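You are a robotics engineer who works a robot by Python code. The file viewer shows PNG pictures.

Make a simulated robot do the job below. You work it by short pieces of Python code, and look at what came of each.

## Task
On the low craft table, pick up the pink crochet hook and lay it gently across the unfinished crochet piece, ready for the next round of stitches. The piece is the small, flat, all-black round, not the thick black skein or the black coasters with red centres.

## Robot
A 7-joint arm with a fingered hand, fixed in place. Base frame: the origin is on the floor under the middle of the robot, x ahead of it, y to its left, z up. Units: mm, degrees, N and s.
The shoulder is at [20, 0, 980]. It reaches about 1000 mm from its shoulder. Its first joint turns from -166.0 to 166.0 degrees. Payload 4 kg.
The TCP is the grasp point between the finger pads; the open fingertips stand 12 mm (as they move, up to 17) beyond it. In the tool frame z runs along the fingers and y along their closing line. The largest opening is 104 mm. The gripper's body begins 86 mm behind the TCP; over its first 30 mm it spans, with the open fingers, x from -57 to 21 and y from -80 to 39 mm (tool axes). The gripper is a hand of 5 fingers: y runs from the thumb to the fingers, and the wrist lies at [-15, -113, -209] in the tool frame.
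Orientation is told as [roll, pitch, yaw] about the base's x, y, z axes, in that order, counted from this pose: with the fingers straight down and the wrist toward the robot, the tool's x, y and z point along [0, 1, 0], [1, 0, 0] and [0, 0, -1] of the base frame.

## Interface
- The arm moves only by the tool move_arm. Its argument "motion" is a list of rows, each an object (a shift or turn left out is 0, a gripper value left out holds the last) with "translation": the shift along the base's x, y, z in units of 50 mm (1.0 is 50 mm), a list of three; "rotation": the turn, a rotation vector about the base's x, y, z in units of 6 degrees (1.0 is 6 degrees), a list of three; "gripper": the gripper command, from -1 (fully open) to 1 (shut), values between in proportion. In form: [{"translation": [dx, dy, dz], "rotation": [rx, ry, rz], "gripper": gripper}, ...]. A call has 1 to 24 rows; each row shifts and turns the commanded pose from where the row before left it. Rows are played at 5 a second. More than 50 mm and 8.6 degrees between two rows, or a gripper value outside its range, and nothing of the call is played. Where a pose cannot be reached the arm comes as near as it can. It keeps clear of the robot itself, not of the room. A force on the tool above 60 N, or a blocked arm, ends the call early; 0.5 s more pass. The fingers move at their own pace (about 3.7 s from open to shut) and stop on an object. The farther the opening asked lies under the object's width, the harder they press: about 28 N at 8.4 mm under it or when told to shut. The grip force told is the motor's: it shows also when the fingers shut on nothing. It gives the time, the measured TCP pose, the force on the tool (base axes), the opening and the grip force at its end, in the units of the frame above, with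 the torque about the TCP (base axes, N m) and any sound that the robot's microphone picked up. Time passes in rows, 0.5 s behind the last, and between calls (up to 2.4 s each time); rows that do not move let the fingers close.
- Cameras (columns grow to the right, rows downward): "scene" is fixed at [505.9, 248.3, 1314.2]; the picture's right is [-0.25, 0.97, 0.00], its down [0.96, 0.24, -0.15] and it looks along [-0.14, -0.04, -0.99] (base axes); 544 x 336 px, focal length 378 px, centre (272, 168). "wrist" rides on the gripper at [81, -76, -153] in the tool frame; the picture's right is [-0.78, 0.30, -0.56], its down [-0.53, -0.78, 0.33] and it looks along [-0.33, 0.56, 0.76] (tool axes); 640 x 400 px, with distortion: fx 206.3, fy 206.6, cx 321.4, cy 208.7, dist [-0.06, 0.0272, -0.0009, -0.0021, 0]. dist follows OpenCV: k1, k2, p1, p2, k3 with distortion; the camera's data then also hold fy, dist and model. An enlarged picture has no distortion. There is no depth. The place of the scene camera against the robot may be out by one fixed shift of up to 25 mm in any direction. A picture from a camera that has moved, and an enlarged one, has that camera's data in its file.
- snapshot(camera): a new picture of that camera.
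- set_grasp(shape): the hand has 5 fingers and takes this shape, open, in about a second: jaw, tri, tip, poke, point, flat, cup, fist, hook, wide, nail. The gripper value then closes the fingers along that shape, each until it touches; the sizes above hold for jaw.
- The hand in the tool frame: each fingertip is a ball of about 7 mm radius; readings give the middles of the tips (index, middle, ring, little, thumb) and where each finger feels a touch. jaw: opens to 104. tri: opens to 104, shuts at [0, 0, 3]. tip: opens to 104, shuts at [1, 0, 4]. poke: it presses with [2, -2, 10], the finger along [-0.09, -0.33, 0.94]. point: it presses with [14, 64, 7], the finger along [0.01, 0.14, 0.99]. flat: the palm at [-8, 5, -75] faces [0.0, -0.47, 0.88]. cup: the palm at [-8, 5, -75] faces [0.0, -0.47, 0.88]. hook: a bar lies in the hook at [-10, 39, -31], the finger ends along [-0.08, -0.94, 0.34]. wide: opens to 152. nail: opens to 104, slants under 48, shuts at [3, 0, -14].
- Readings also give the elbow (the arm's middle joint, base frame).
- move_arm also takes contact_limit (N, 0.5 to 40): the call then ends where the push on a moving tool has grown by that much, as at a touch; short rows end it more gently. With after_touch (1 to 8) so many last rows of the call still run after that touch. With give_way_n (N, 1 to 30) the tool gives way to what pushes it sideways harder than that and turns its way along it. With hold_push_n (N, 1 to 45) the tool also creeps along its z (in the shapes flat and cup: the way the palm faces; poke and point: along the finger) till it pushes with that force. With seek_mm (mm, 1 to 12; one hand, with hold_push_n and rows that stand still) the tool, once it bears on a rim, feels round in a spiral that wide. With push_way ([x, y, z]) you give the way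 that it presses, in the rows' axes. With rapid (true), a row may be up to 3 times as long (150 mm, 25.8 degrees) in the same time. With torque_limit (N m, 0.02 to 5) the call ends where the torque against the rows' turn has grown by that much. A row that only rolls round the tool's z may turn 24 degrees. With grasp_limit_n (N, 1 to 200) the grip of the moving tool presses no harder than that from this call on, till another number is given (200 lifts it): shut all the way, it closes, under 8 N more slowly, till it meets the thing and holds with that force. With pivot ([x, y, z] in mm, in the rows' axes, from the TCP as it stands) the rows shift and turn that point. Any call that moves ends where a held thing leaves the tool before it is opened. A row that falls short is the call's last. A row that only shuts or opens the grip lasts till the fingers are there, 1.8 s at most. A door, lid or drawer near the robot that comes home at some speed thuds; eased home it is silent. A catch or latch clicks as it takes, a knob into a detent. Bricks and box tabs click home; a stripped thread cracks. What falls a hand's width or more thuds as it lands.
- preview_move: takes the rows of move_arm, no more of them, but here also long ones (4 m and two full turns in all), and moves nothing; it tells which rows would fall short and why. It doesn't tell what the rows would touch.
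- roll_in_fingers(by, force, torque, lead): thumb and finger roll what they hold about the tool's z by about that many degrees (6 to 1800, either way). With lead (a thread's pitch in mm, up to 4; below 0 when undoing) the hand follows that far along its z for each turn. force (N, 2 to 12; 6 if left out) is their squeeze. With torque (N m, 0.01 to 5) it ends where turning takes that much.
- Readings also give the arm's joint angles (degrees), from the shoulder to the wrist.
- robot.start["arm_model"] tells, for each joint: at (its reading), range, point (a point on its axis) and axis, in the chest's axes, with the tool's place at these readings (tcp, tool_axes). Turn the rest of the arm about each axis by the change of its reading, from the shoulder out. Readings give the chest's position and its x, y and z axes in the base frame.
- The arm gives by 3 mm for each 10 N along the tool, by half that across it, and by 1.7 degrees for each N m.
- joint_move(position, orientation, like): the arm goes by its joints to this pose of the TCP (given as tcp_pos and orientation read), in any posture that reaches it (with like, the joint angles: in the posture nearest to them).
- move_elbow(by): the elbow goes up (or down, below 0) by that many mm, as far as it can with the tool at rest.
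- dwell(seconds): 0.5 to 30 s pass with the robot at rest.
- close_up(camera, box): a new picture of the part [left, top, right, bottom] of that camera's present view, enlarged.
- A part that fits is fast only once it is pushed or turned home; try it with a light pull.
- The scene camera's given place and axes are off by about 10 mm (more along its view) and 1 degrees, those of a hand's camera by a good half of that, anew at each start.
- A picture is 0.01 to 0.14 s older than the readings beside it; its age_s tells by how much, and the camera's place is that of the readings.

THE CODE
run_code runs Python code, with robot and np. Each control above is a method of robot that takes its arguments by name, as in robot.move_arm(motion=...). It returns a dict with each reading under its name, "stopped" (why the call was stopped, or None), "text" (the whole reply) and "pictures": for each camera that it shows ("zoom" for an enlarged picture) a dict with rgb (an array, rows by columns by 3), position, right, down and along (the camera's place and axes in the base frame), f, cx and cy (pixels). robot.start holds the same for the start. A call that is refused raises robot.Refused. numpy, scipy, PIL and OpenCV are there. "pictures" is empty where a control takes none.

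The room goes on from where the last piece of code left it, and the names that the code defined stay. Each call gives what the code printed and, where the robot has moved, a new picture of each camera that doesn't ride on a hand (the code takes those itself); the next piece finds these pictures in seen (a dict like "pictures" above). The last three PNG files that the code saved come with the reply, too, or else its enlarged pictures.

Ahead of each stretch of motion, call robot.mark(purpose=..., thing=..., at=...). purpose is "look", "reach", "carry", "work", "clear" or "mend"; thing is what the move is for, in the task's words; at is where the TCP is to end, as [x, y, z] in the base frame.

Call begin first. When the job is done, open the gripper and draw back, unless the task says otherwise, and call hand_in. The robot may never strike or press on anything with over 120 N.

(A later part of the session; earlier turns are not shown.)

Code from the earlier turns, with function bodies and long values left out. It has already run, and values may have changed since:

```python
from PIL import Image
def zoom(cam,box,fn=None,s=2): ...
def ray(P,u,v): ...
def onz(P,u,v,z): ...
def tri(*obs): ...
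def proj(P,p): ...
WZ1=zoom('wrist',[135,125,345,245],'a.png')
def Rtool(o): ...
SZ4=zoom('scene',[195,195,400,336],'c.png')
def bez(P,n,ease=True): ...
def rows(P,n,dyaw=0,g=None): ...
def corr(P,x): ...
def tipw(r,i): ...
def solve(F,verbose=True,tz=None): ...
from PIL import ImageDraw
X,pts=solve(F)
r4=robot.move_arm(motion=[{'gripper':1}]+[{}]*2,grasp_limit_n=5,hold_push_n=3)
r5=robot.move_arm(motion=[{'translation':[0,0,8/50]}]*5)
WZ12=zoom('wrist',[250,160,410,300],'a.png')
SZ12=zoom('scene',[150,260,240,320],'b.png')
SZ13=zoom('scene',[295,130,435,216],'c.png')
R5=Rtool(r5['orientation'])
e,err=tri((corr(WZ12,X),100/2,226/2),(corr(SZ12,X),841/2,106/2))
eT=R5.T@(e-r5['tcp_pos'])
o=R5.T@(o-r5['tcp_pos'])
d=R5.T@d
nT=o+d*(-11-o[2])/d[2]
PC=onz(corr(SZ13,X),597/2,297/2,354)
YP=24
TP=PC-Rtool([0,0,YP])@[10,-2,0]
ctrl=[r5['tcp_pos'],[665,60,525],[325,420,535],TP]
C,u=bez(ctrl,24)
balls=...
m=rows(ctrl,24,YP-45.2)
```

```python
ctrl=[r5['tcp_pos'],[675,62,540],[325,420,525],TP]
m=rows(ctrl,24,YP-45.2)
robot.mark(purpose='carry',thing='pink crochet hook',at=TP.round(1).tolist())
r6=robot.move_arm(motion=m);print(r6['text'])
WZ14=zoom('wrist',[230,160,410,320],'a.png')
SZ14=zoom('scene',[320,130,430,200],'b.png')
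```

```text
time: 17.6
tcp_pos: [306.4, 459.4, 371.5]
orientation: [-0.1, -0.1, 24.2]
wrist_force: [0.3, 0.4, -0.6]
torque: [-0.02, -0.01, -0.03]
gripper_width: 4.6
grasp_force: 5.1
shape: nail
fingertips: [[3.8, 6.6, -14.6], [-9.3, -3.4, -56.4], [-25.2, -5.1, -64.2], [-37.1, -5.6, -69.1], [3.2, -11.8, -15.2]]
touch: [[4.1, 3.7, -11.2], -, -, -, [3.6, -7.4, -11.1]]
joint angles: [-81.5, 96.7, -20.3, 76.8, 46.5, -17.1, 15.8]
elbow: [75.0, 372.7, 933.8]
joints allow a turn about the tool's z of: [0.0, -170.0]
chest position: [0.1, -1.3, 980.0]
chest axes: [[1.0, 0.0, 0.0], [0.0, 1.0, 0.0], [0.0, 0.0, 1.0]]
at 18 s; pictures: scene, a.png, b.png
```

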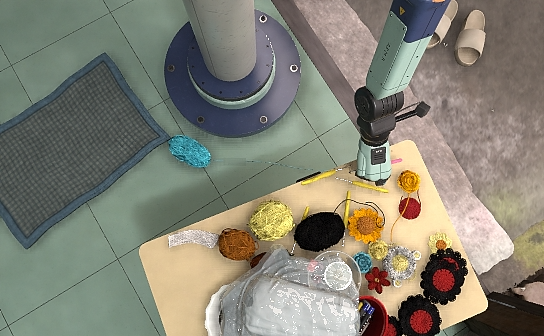

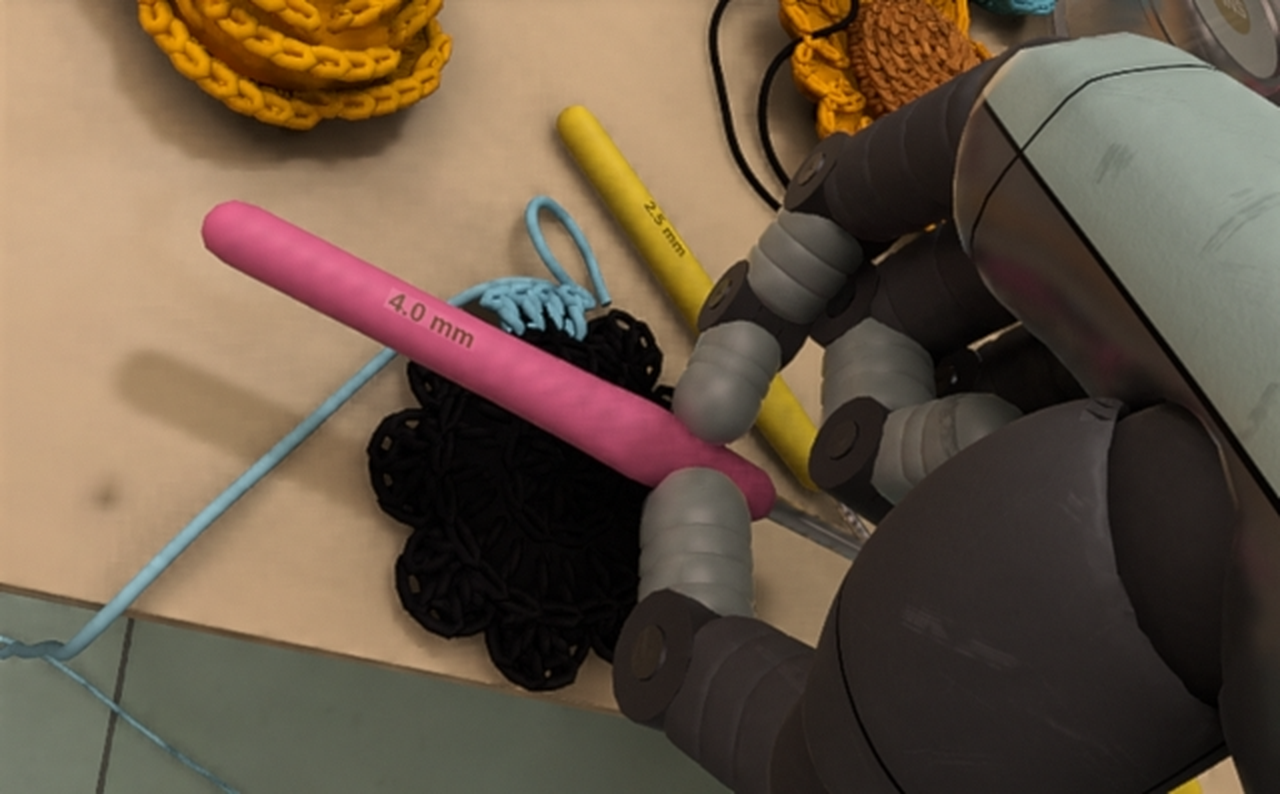

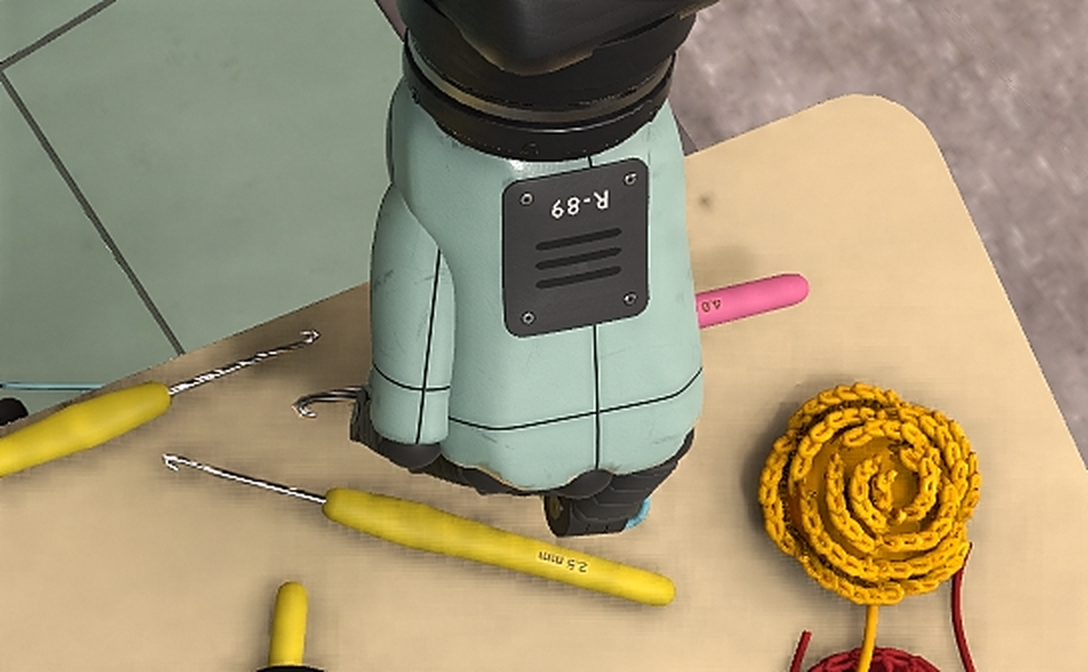

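```python
e=onz(corr(SZ14,X),809/2,286/2,383);t=onz(corr(SZ14,X),294/2,405/2,383)
a_=(t-e)/np.linalg.norm(t-e);n_=np.array([-a_[1],a_[0],0])
print(e,t,np.linalg.norm(t-e),'centre at s',(PC-e)@a_,'side',(PC-e)@n_)
print('spot',tri((corr(WZ14,X),105/2,494/2),(corr(SZ14,X),705/2,201/2)),tri((corr(WZ14,X),105/2,494/2),(corr(WZ1,X),418/2,546/2)))
print('y1end',tri((corr(WZ14,X),567/2,110/2),(corr(SZ14,X),675/2,594/2)))
im=Image.fromarray((255*(WZ14['rgb']/255.)**.5).astype('uint8'));im=im.resize((im.width*2,im.height*2),Image.LANCZOS);D=ImageDraw.Draw(im)
for p,c in ((PC,'red'),(e-[0,0,29],'lime'),(t-[0,0,29],'lime')):
    q=proj(corr(WZ14,X),p)*2;D.ellipse([q[0]-4,q[1]-4,q[0]+4,q[1]+4],fill=c)
D.line([tuple(proj(corr(WZ14,X),p-[0,0,29])*2) for p in (e,t)],fill='lime');im.save('a.png')
```

```text
[268.98447173 533.03034571 383.        ] [331.58937959 407.45347635 383.        ] 140.31722848176625 centre at s 72.04192021939087 side 0.2752695203619208
spot (array([244.55734554, 510.56251864, 353.06737894]), [np.float64(0.7089292110798285), np.float64(0.7089292110799182)]) (array([244.60932551, 511.26532559, 347.84863762]), [np.float64(1.1952630567254403), np.float64(1.1952630567254454)])
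y1end (array([351.61888331, 521.44049896, 353.64137698]), [np.float64(1.2362516421977263), np.float64(1.2362516421977177)])
at 18 s; pictures: a.png
```

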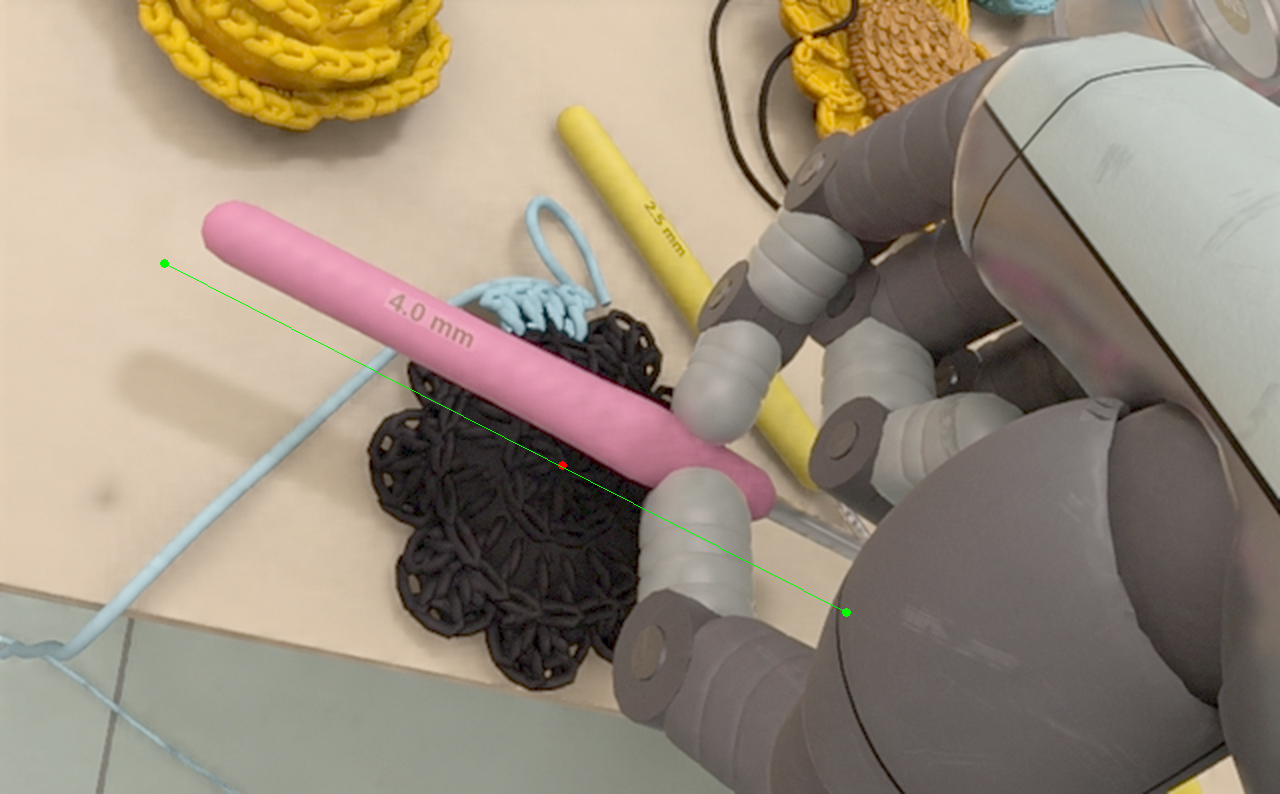

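```python
sh=a_*6.5
m=[{'translation':[sh[0]*f/50,sh[1]*f/50,-d/50]} for f,d in ((.35,4),(.35,4),(.3,4),(0,4),(0,2),(0,1.5))]+[{'translation':[0,0,-1/50]}]*11
robot.mark(purpose='carry',thing='pink crochet hook',at=[309.5,453.8,348])
r7=robot.move_arm(motion=m,contact_limit=2);print(r7['text'])
WZ15=zoom('wrist',[230,160,410,320],'a.png')
SZ15=zoom('scene',[320,130,430,200],'b.png')
```

```text
time: 20.5
tcp_pos: [309.7, 454.1, 348.9]
orientation: [0.0, 0.0, 24.2]
wrist_force: [0.1, 0.4, 1.8]
torque: [0.01, 0.0, 0.0]
gripper_width: 4.8
grasp_force: 5.0
shape: nail
fingertips: [[3.8, 6.6, -14.6], [-9.3, -3.4, -56.4], [-25.2, -5.1, -64.2], [-37.1, -5.6, -69.1], [1.5, -12.5, -13.9]]
touch: [[3.1, 2.2, -11.8], -, -, -, [2.0, -6.8, -10.5]]
joint angles: [-80.5, 100.1, -20.2, 73.4, 46.9, -17.5, 15.7]
elbow: [82.3, 367.7, 913.6]
joints allow a turn about the tool's z of: [0.0, -160.0]
chest position: [0.1, -1.3, 980.0]
chest axes: [[1.0, 0.0, 0.0], [0.0, 1.0, 0.0], [0.0, 0.0, 1.0]]
stopped in row 12: the force on the tool changed by as much as was asked; the commanded pose now lies on the row's line, as far along as the tool got
at 22 s; pictures: scene, a.png, b.png
```

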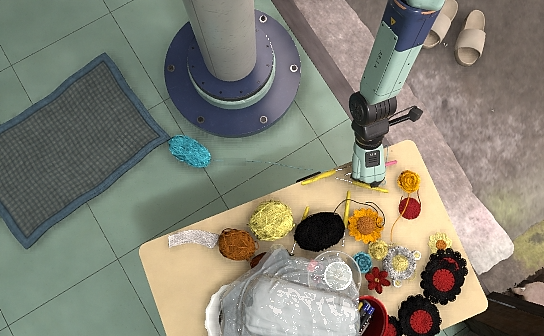

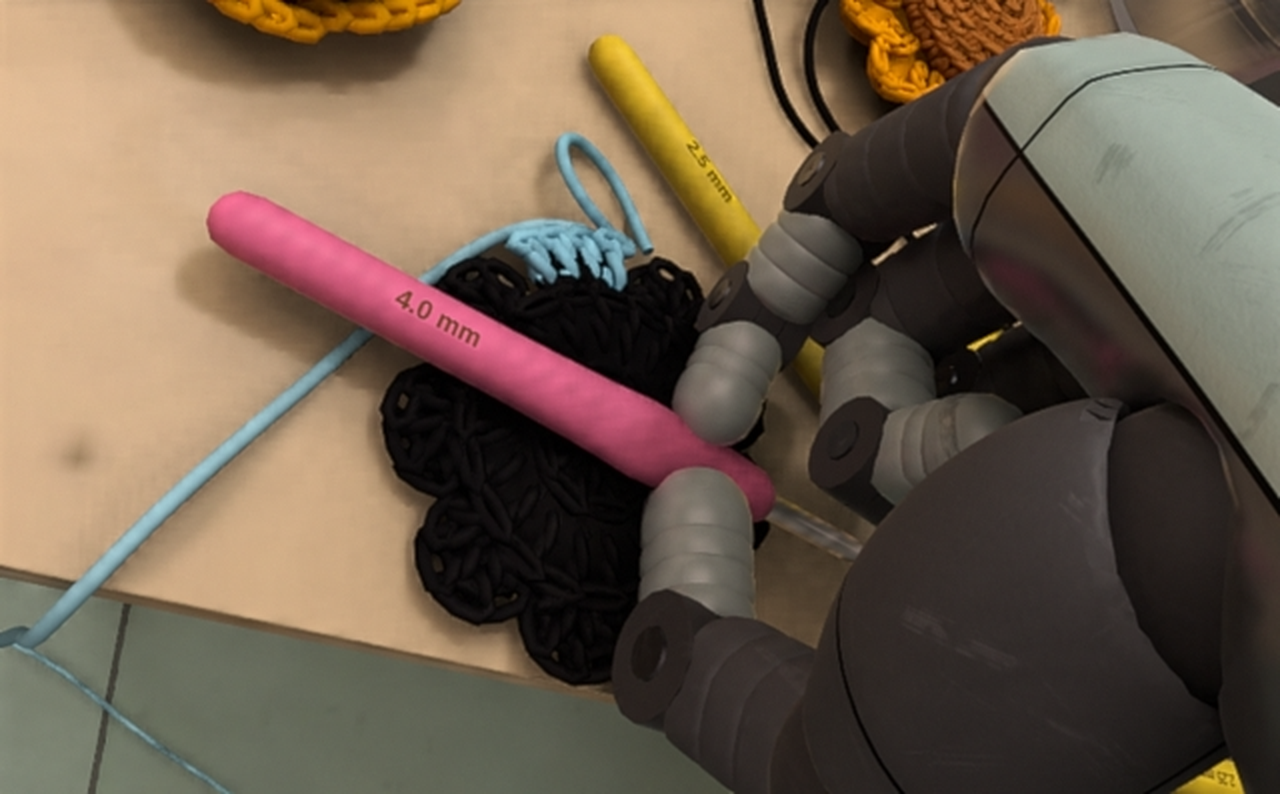

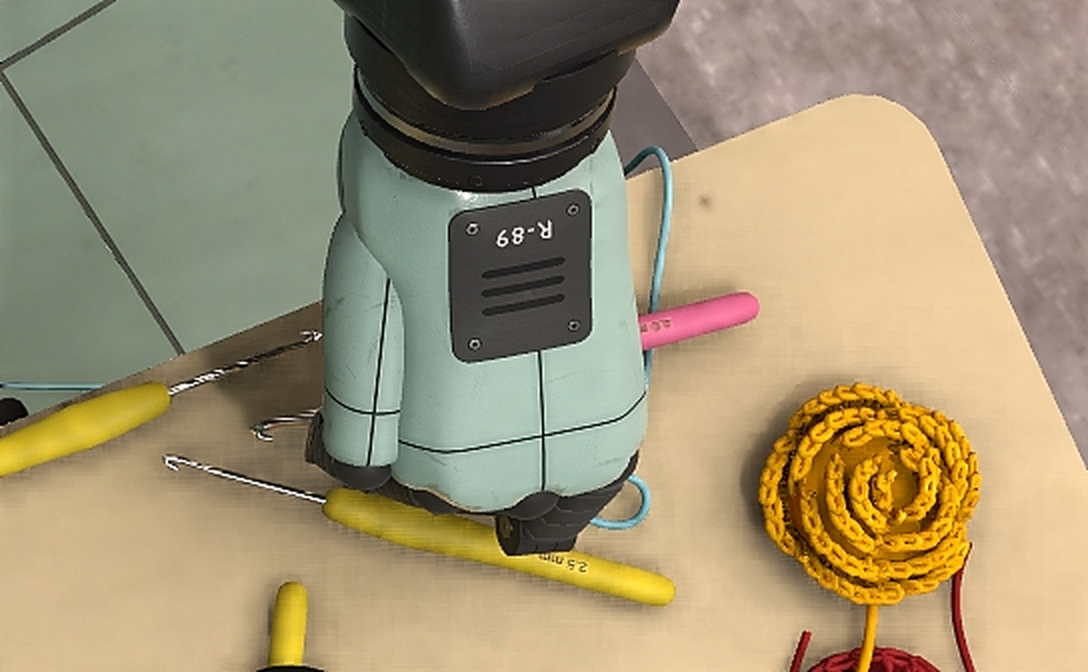

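```python
robot.mark(purpose='clear',thing='pink crochet hook',at=[309.7,454.1,350])
r8=robot.move_arm(motion=[{'translation':[0,0,d/50],'gripper':g} for d,g in ((.3,.85),(.4,.75),(.3,.65),(.2,.57),(.2,.57))]);print(r8['text'])
WZ16=zoom('wrist',[230,160,410,320],'a.png')
```

```text
time: 24.1
tcp_pos: [309.6, 455.3, 348.9]
orientation: [0.0, -0.1, 24.2]
wrist_force: [-0.5, -0.5, -0.6]
torque: [0.04, 0.0, -0.01]
gripper_width: 22.7
grasp_force: 0.0
shape: nail
fingertips: [[2.8, 18.1, -13.5], [-7.8, -3.9, -47.1], [-24.8, -7.3, -55.8], [-36.3, -9.3, -62.6], [2.0, -19.5, -15.3]]
joint angles: [-80.6, 99.9, -20.1, 73.7, 46.8, -17.6, 15.7]
elbow: [81.0, 370.2, 915.9]
joints allow a turn about the tool's z of: [0.0, -160.0]
chest position: [0.1, -1.3, 980.0]
chest axes: [[1.0, 0.0, 0.0], [0.0, 1.0, 0.0], [0.0, 0.0, 1.0]]
at 24 s; pictures: scene, a.png
```

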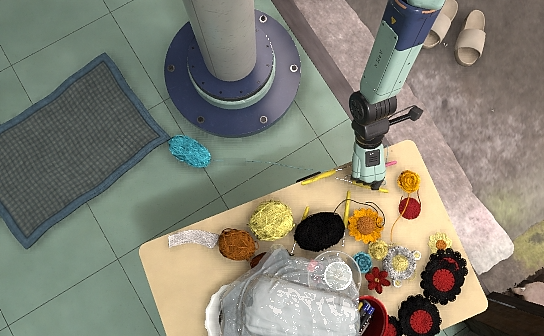

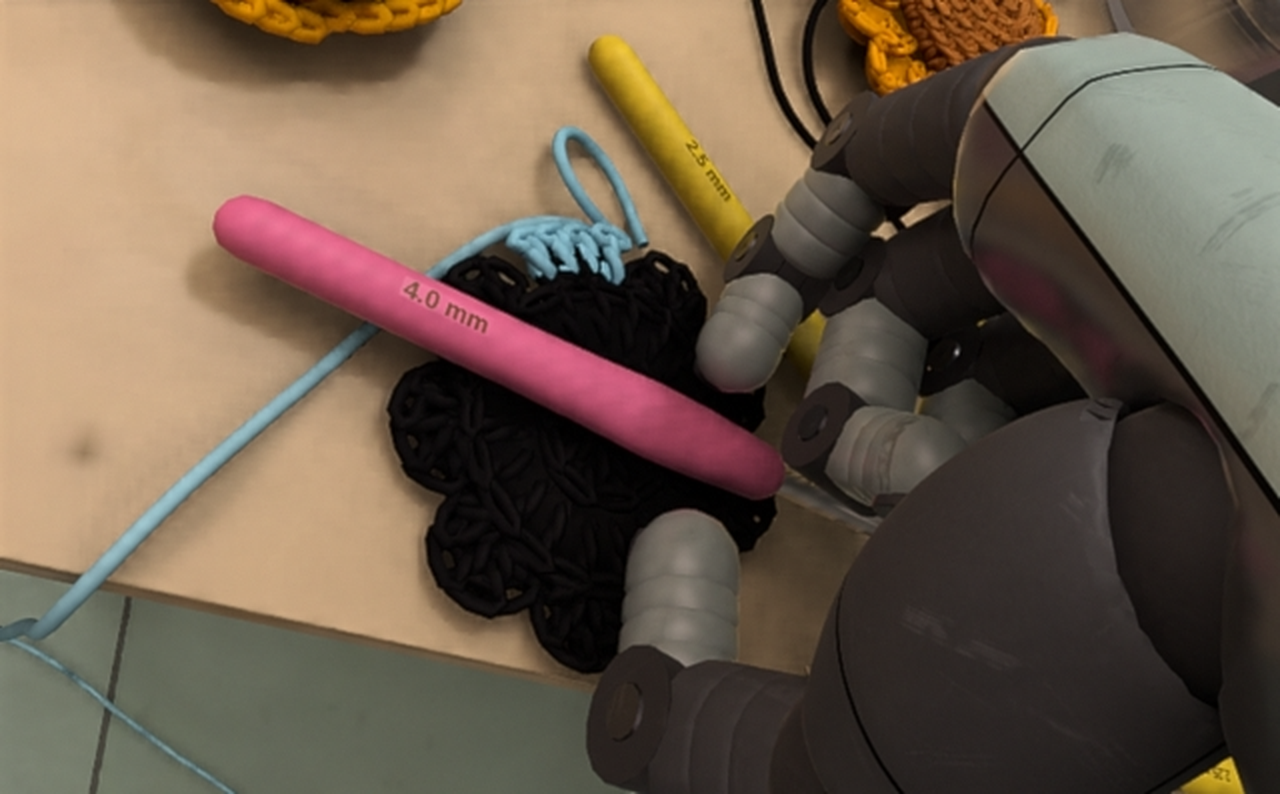

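```python
p=np.array(r8['tcp_pos']);E=np.array([235,415,490.])
m=rows([p,p+[0,0,70],p+[0,0,120],E],11)
for i,r in enumerate(m):
    if i>=3:r['gripper']=-1
robot.mark(purpose='clear',thing='pink crochet hook',at=E.tolist())
r9=robot.move_arm(motion=m);print(r9['text'])
SZ17=zoom('scene',[295,130,435,216],'a.png')
WZ17=zoom('wrist',[150,150,340,290],'b.png')
SZ18=zoom('scene',[130,120,500,336],'c.png')
```

```text
time: 26.9
tcp_pos: [234.2, 414.1, 491.9]
orientation: [0.0, -0.1, 24.2]
wrist_force: [-0.1, -0.3, 0.6]
torque: [0.03, -0.02, 0.0]
gripper_width: 98.9
grasp_force: 0.1
shape: nail
fingertips: [[0.1, 59.4, 2.6], [-7.8, -3.9, -47.1], [-24.8, -7.3, -55.8], [-36.3, -9.3, -62.6], [-0.7, -58.6, 2.0]]
joint angles: [-86.4, 76.6, -14.9, 104.3, 42.8, -26.0, 18.4]
elbow: [44.0, 366.6, 1066.4]
joints allow a turn about the tool's z of: [10.0, -360.0]
chest position: [0.1, -1.3, 980.0]
chest axes: [[1.0, 0.0, 0.0], [0.0, 1.0, 0.0], [0.0, 0.0, 1.0]]
at 27 s; pictures: scene, a.png, b.png, c.png
```

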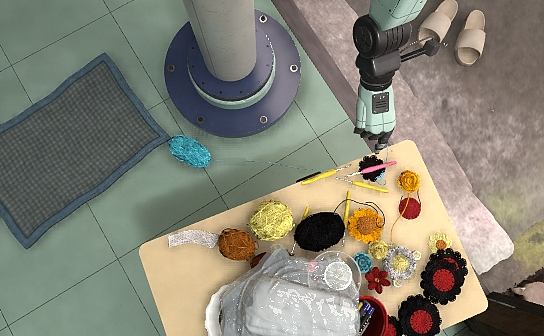

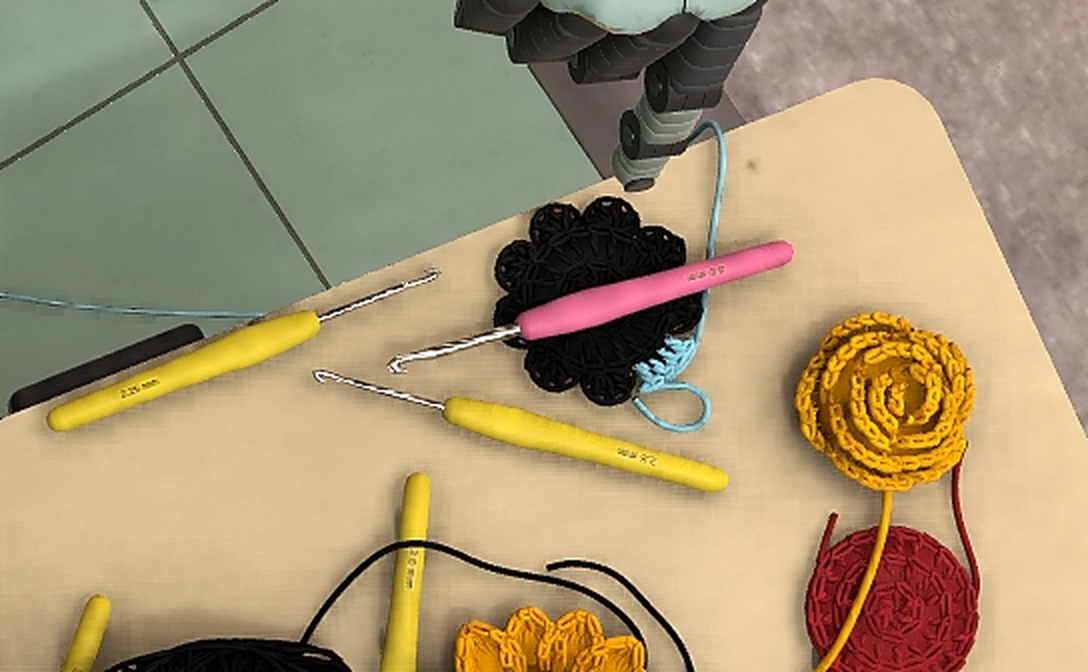

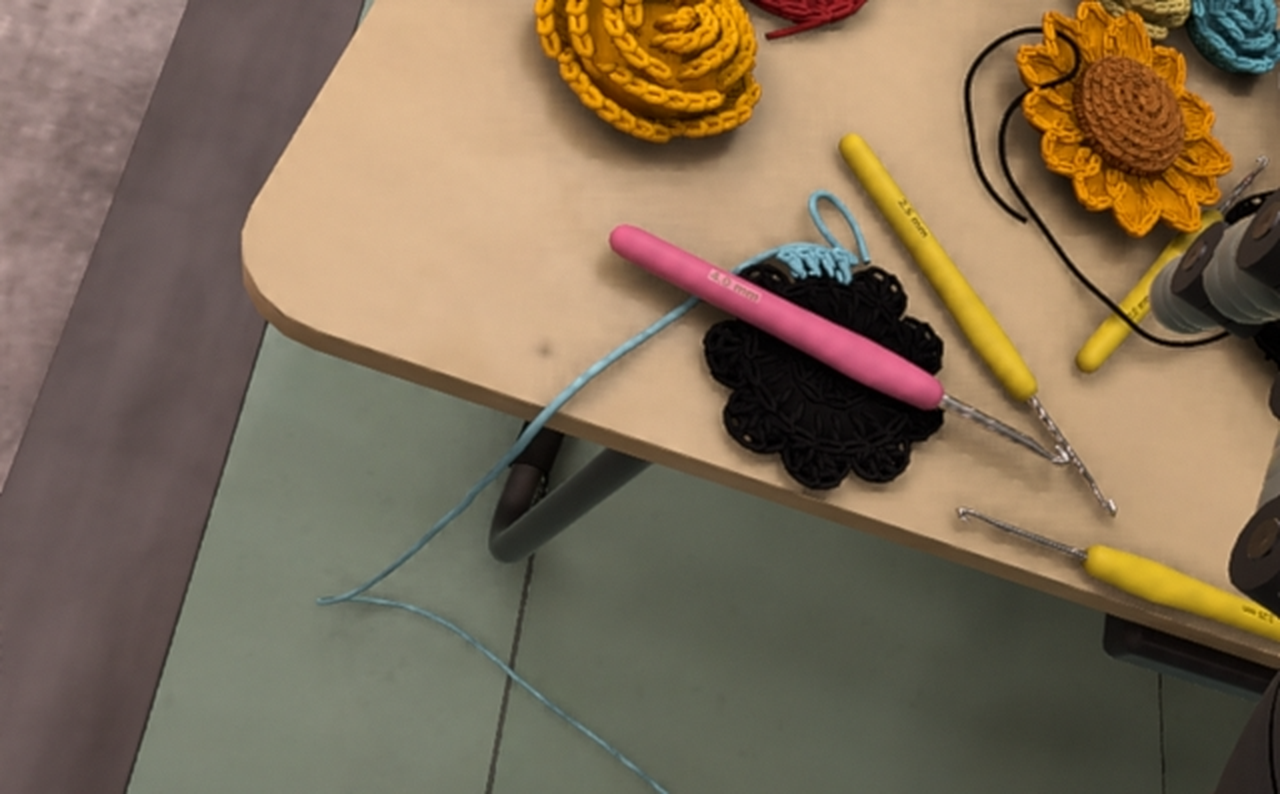

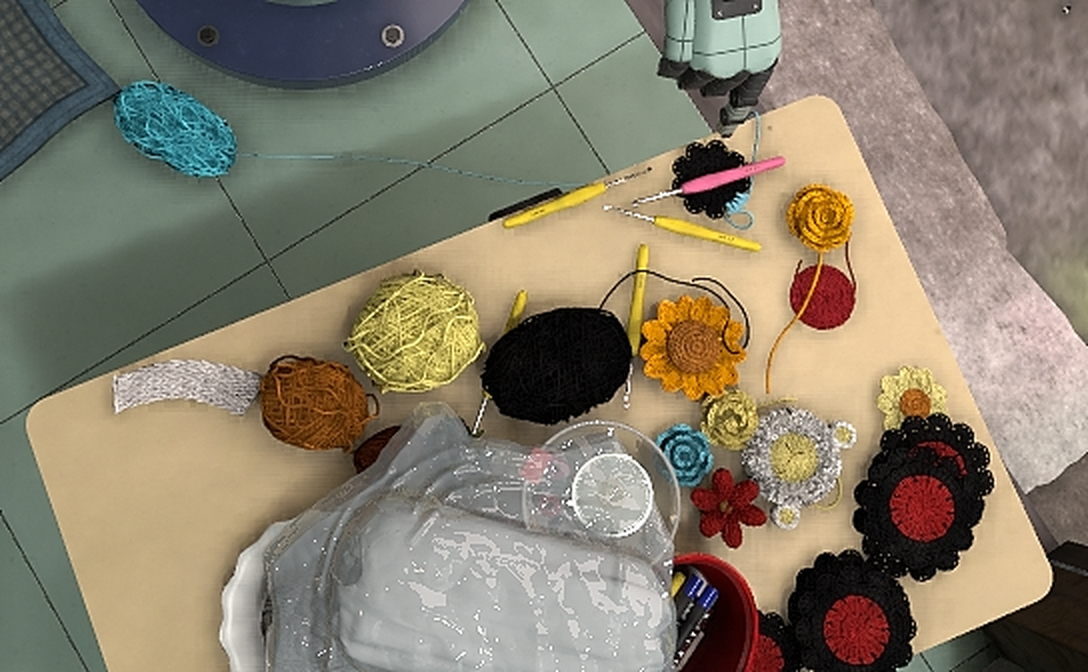

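Request:
hand_in()

```text
Handed in.
```

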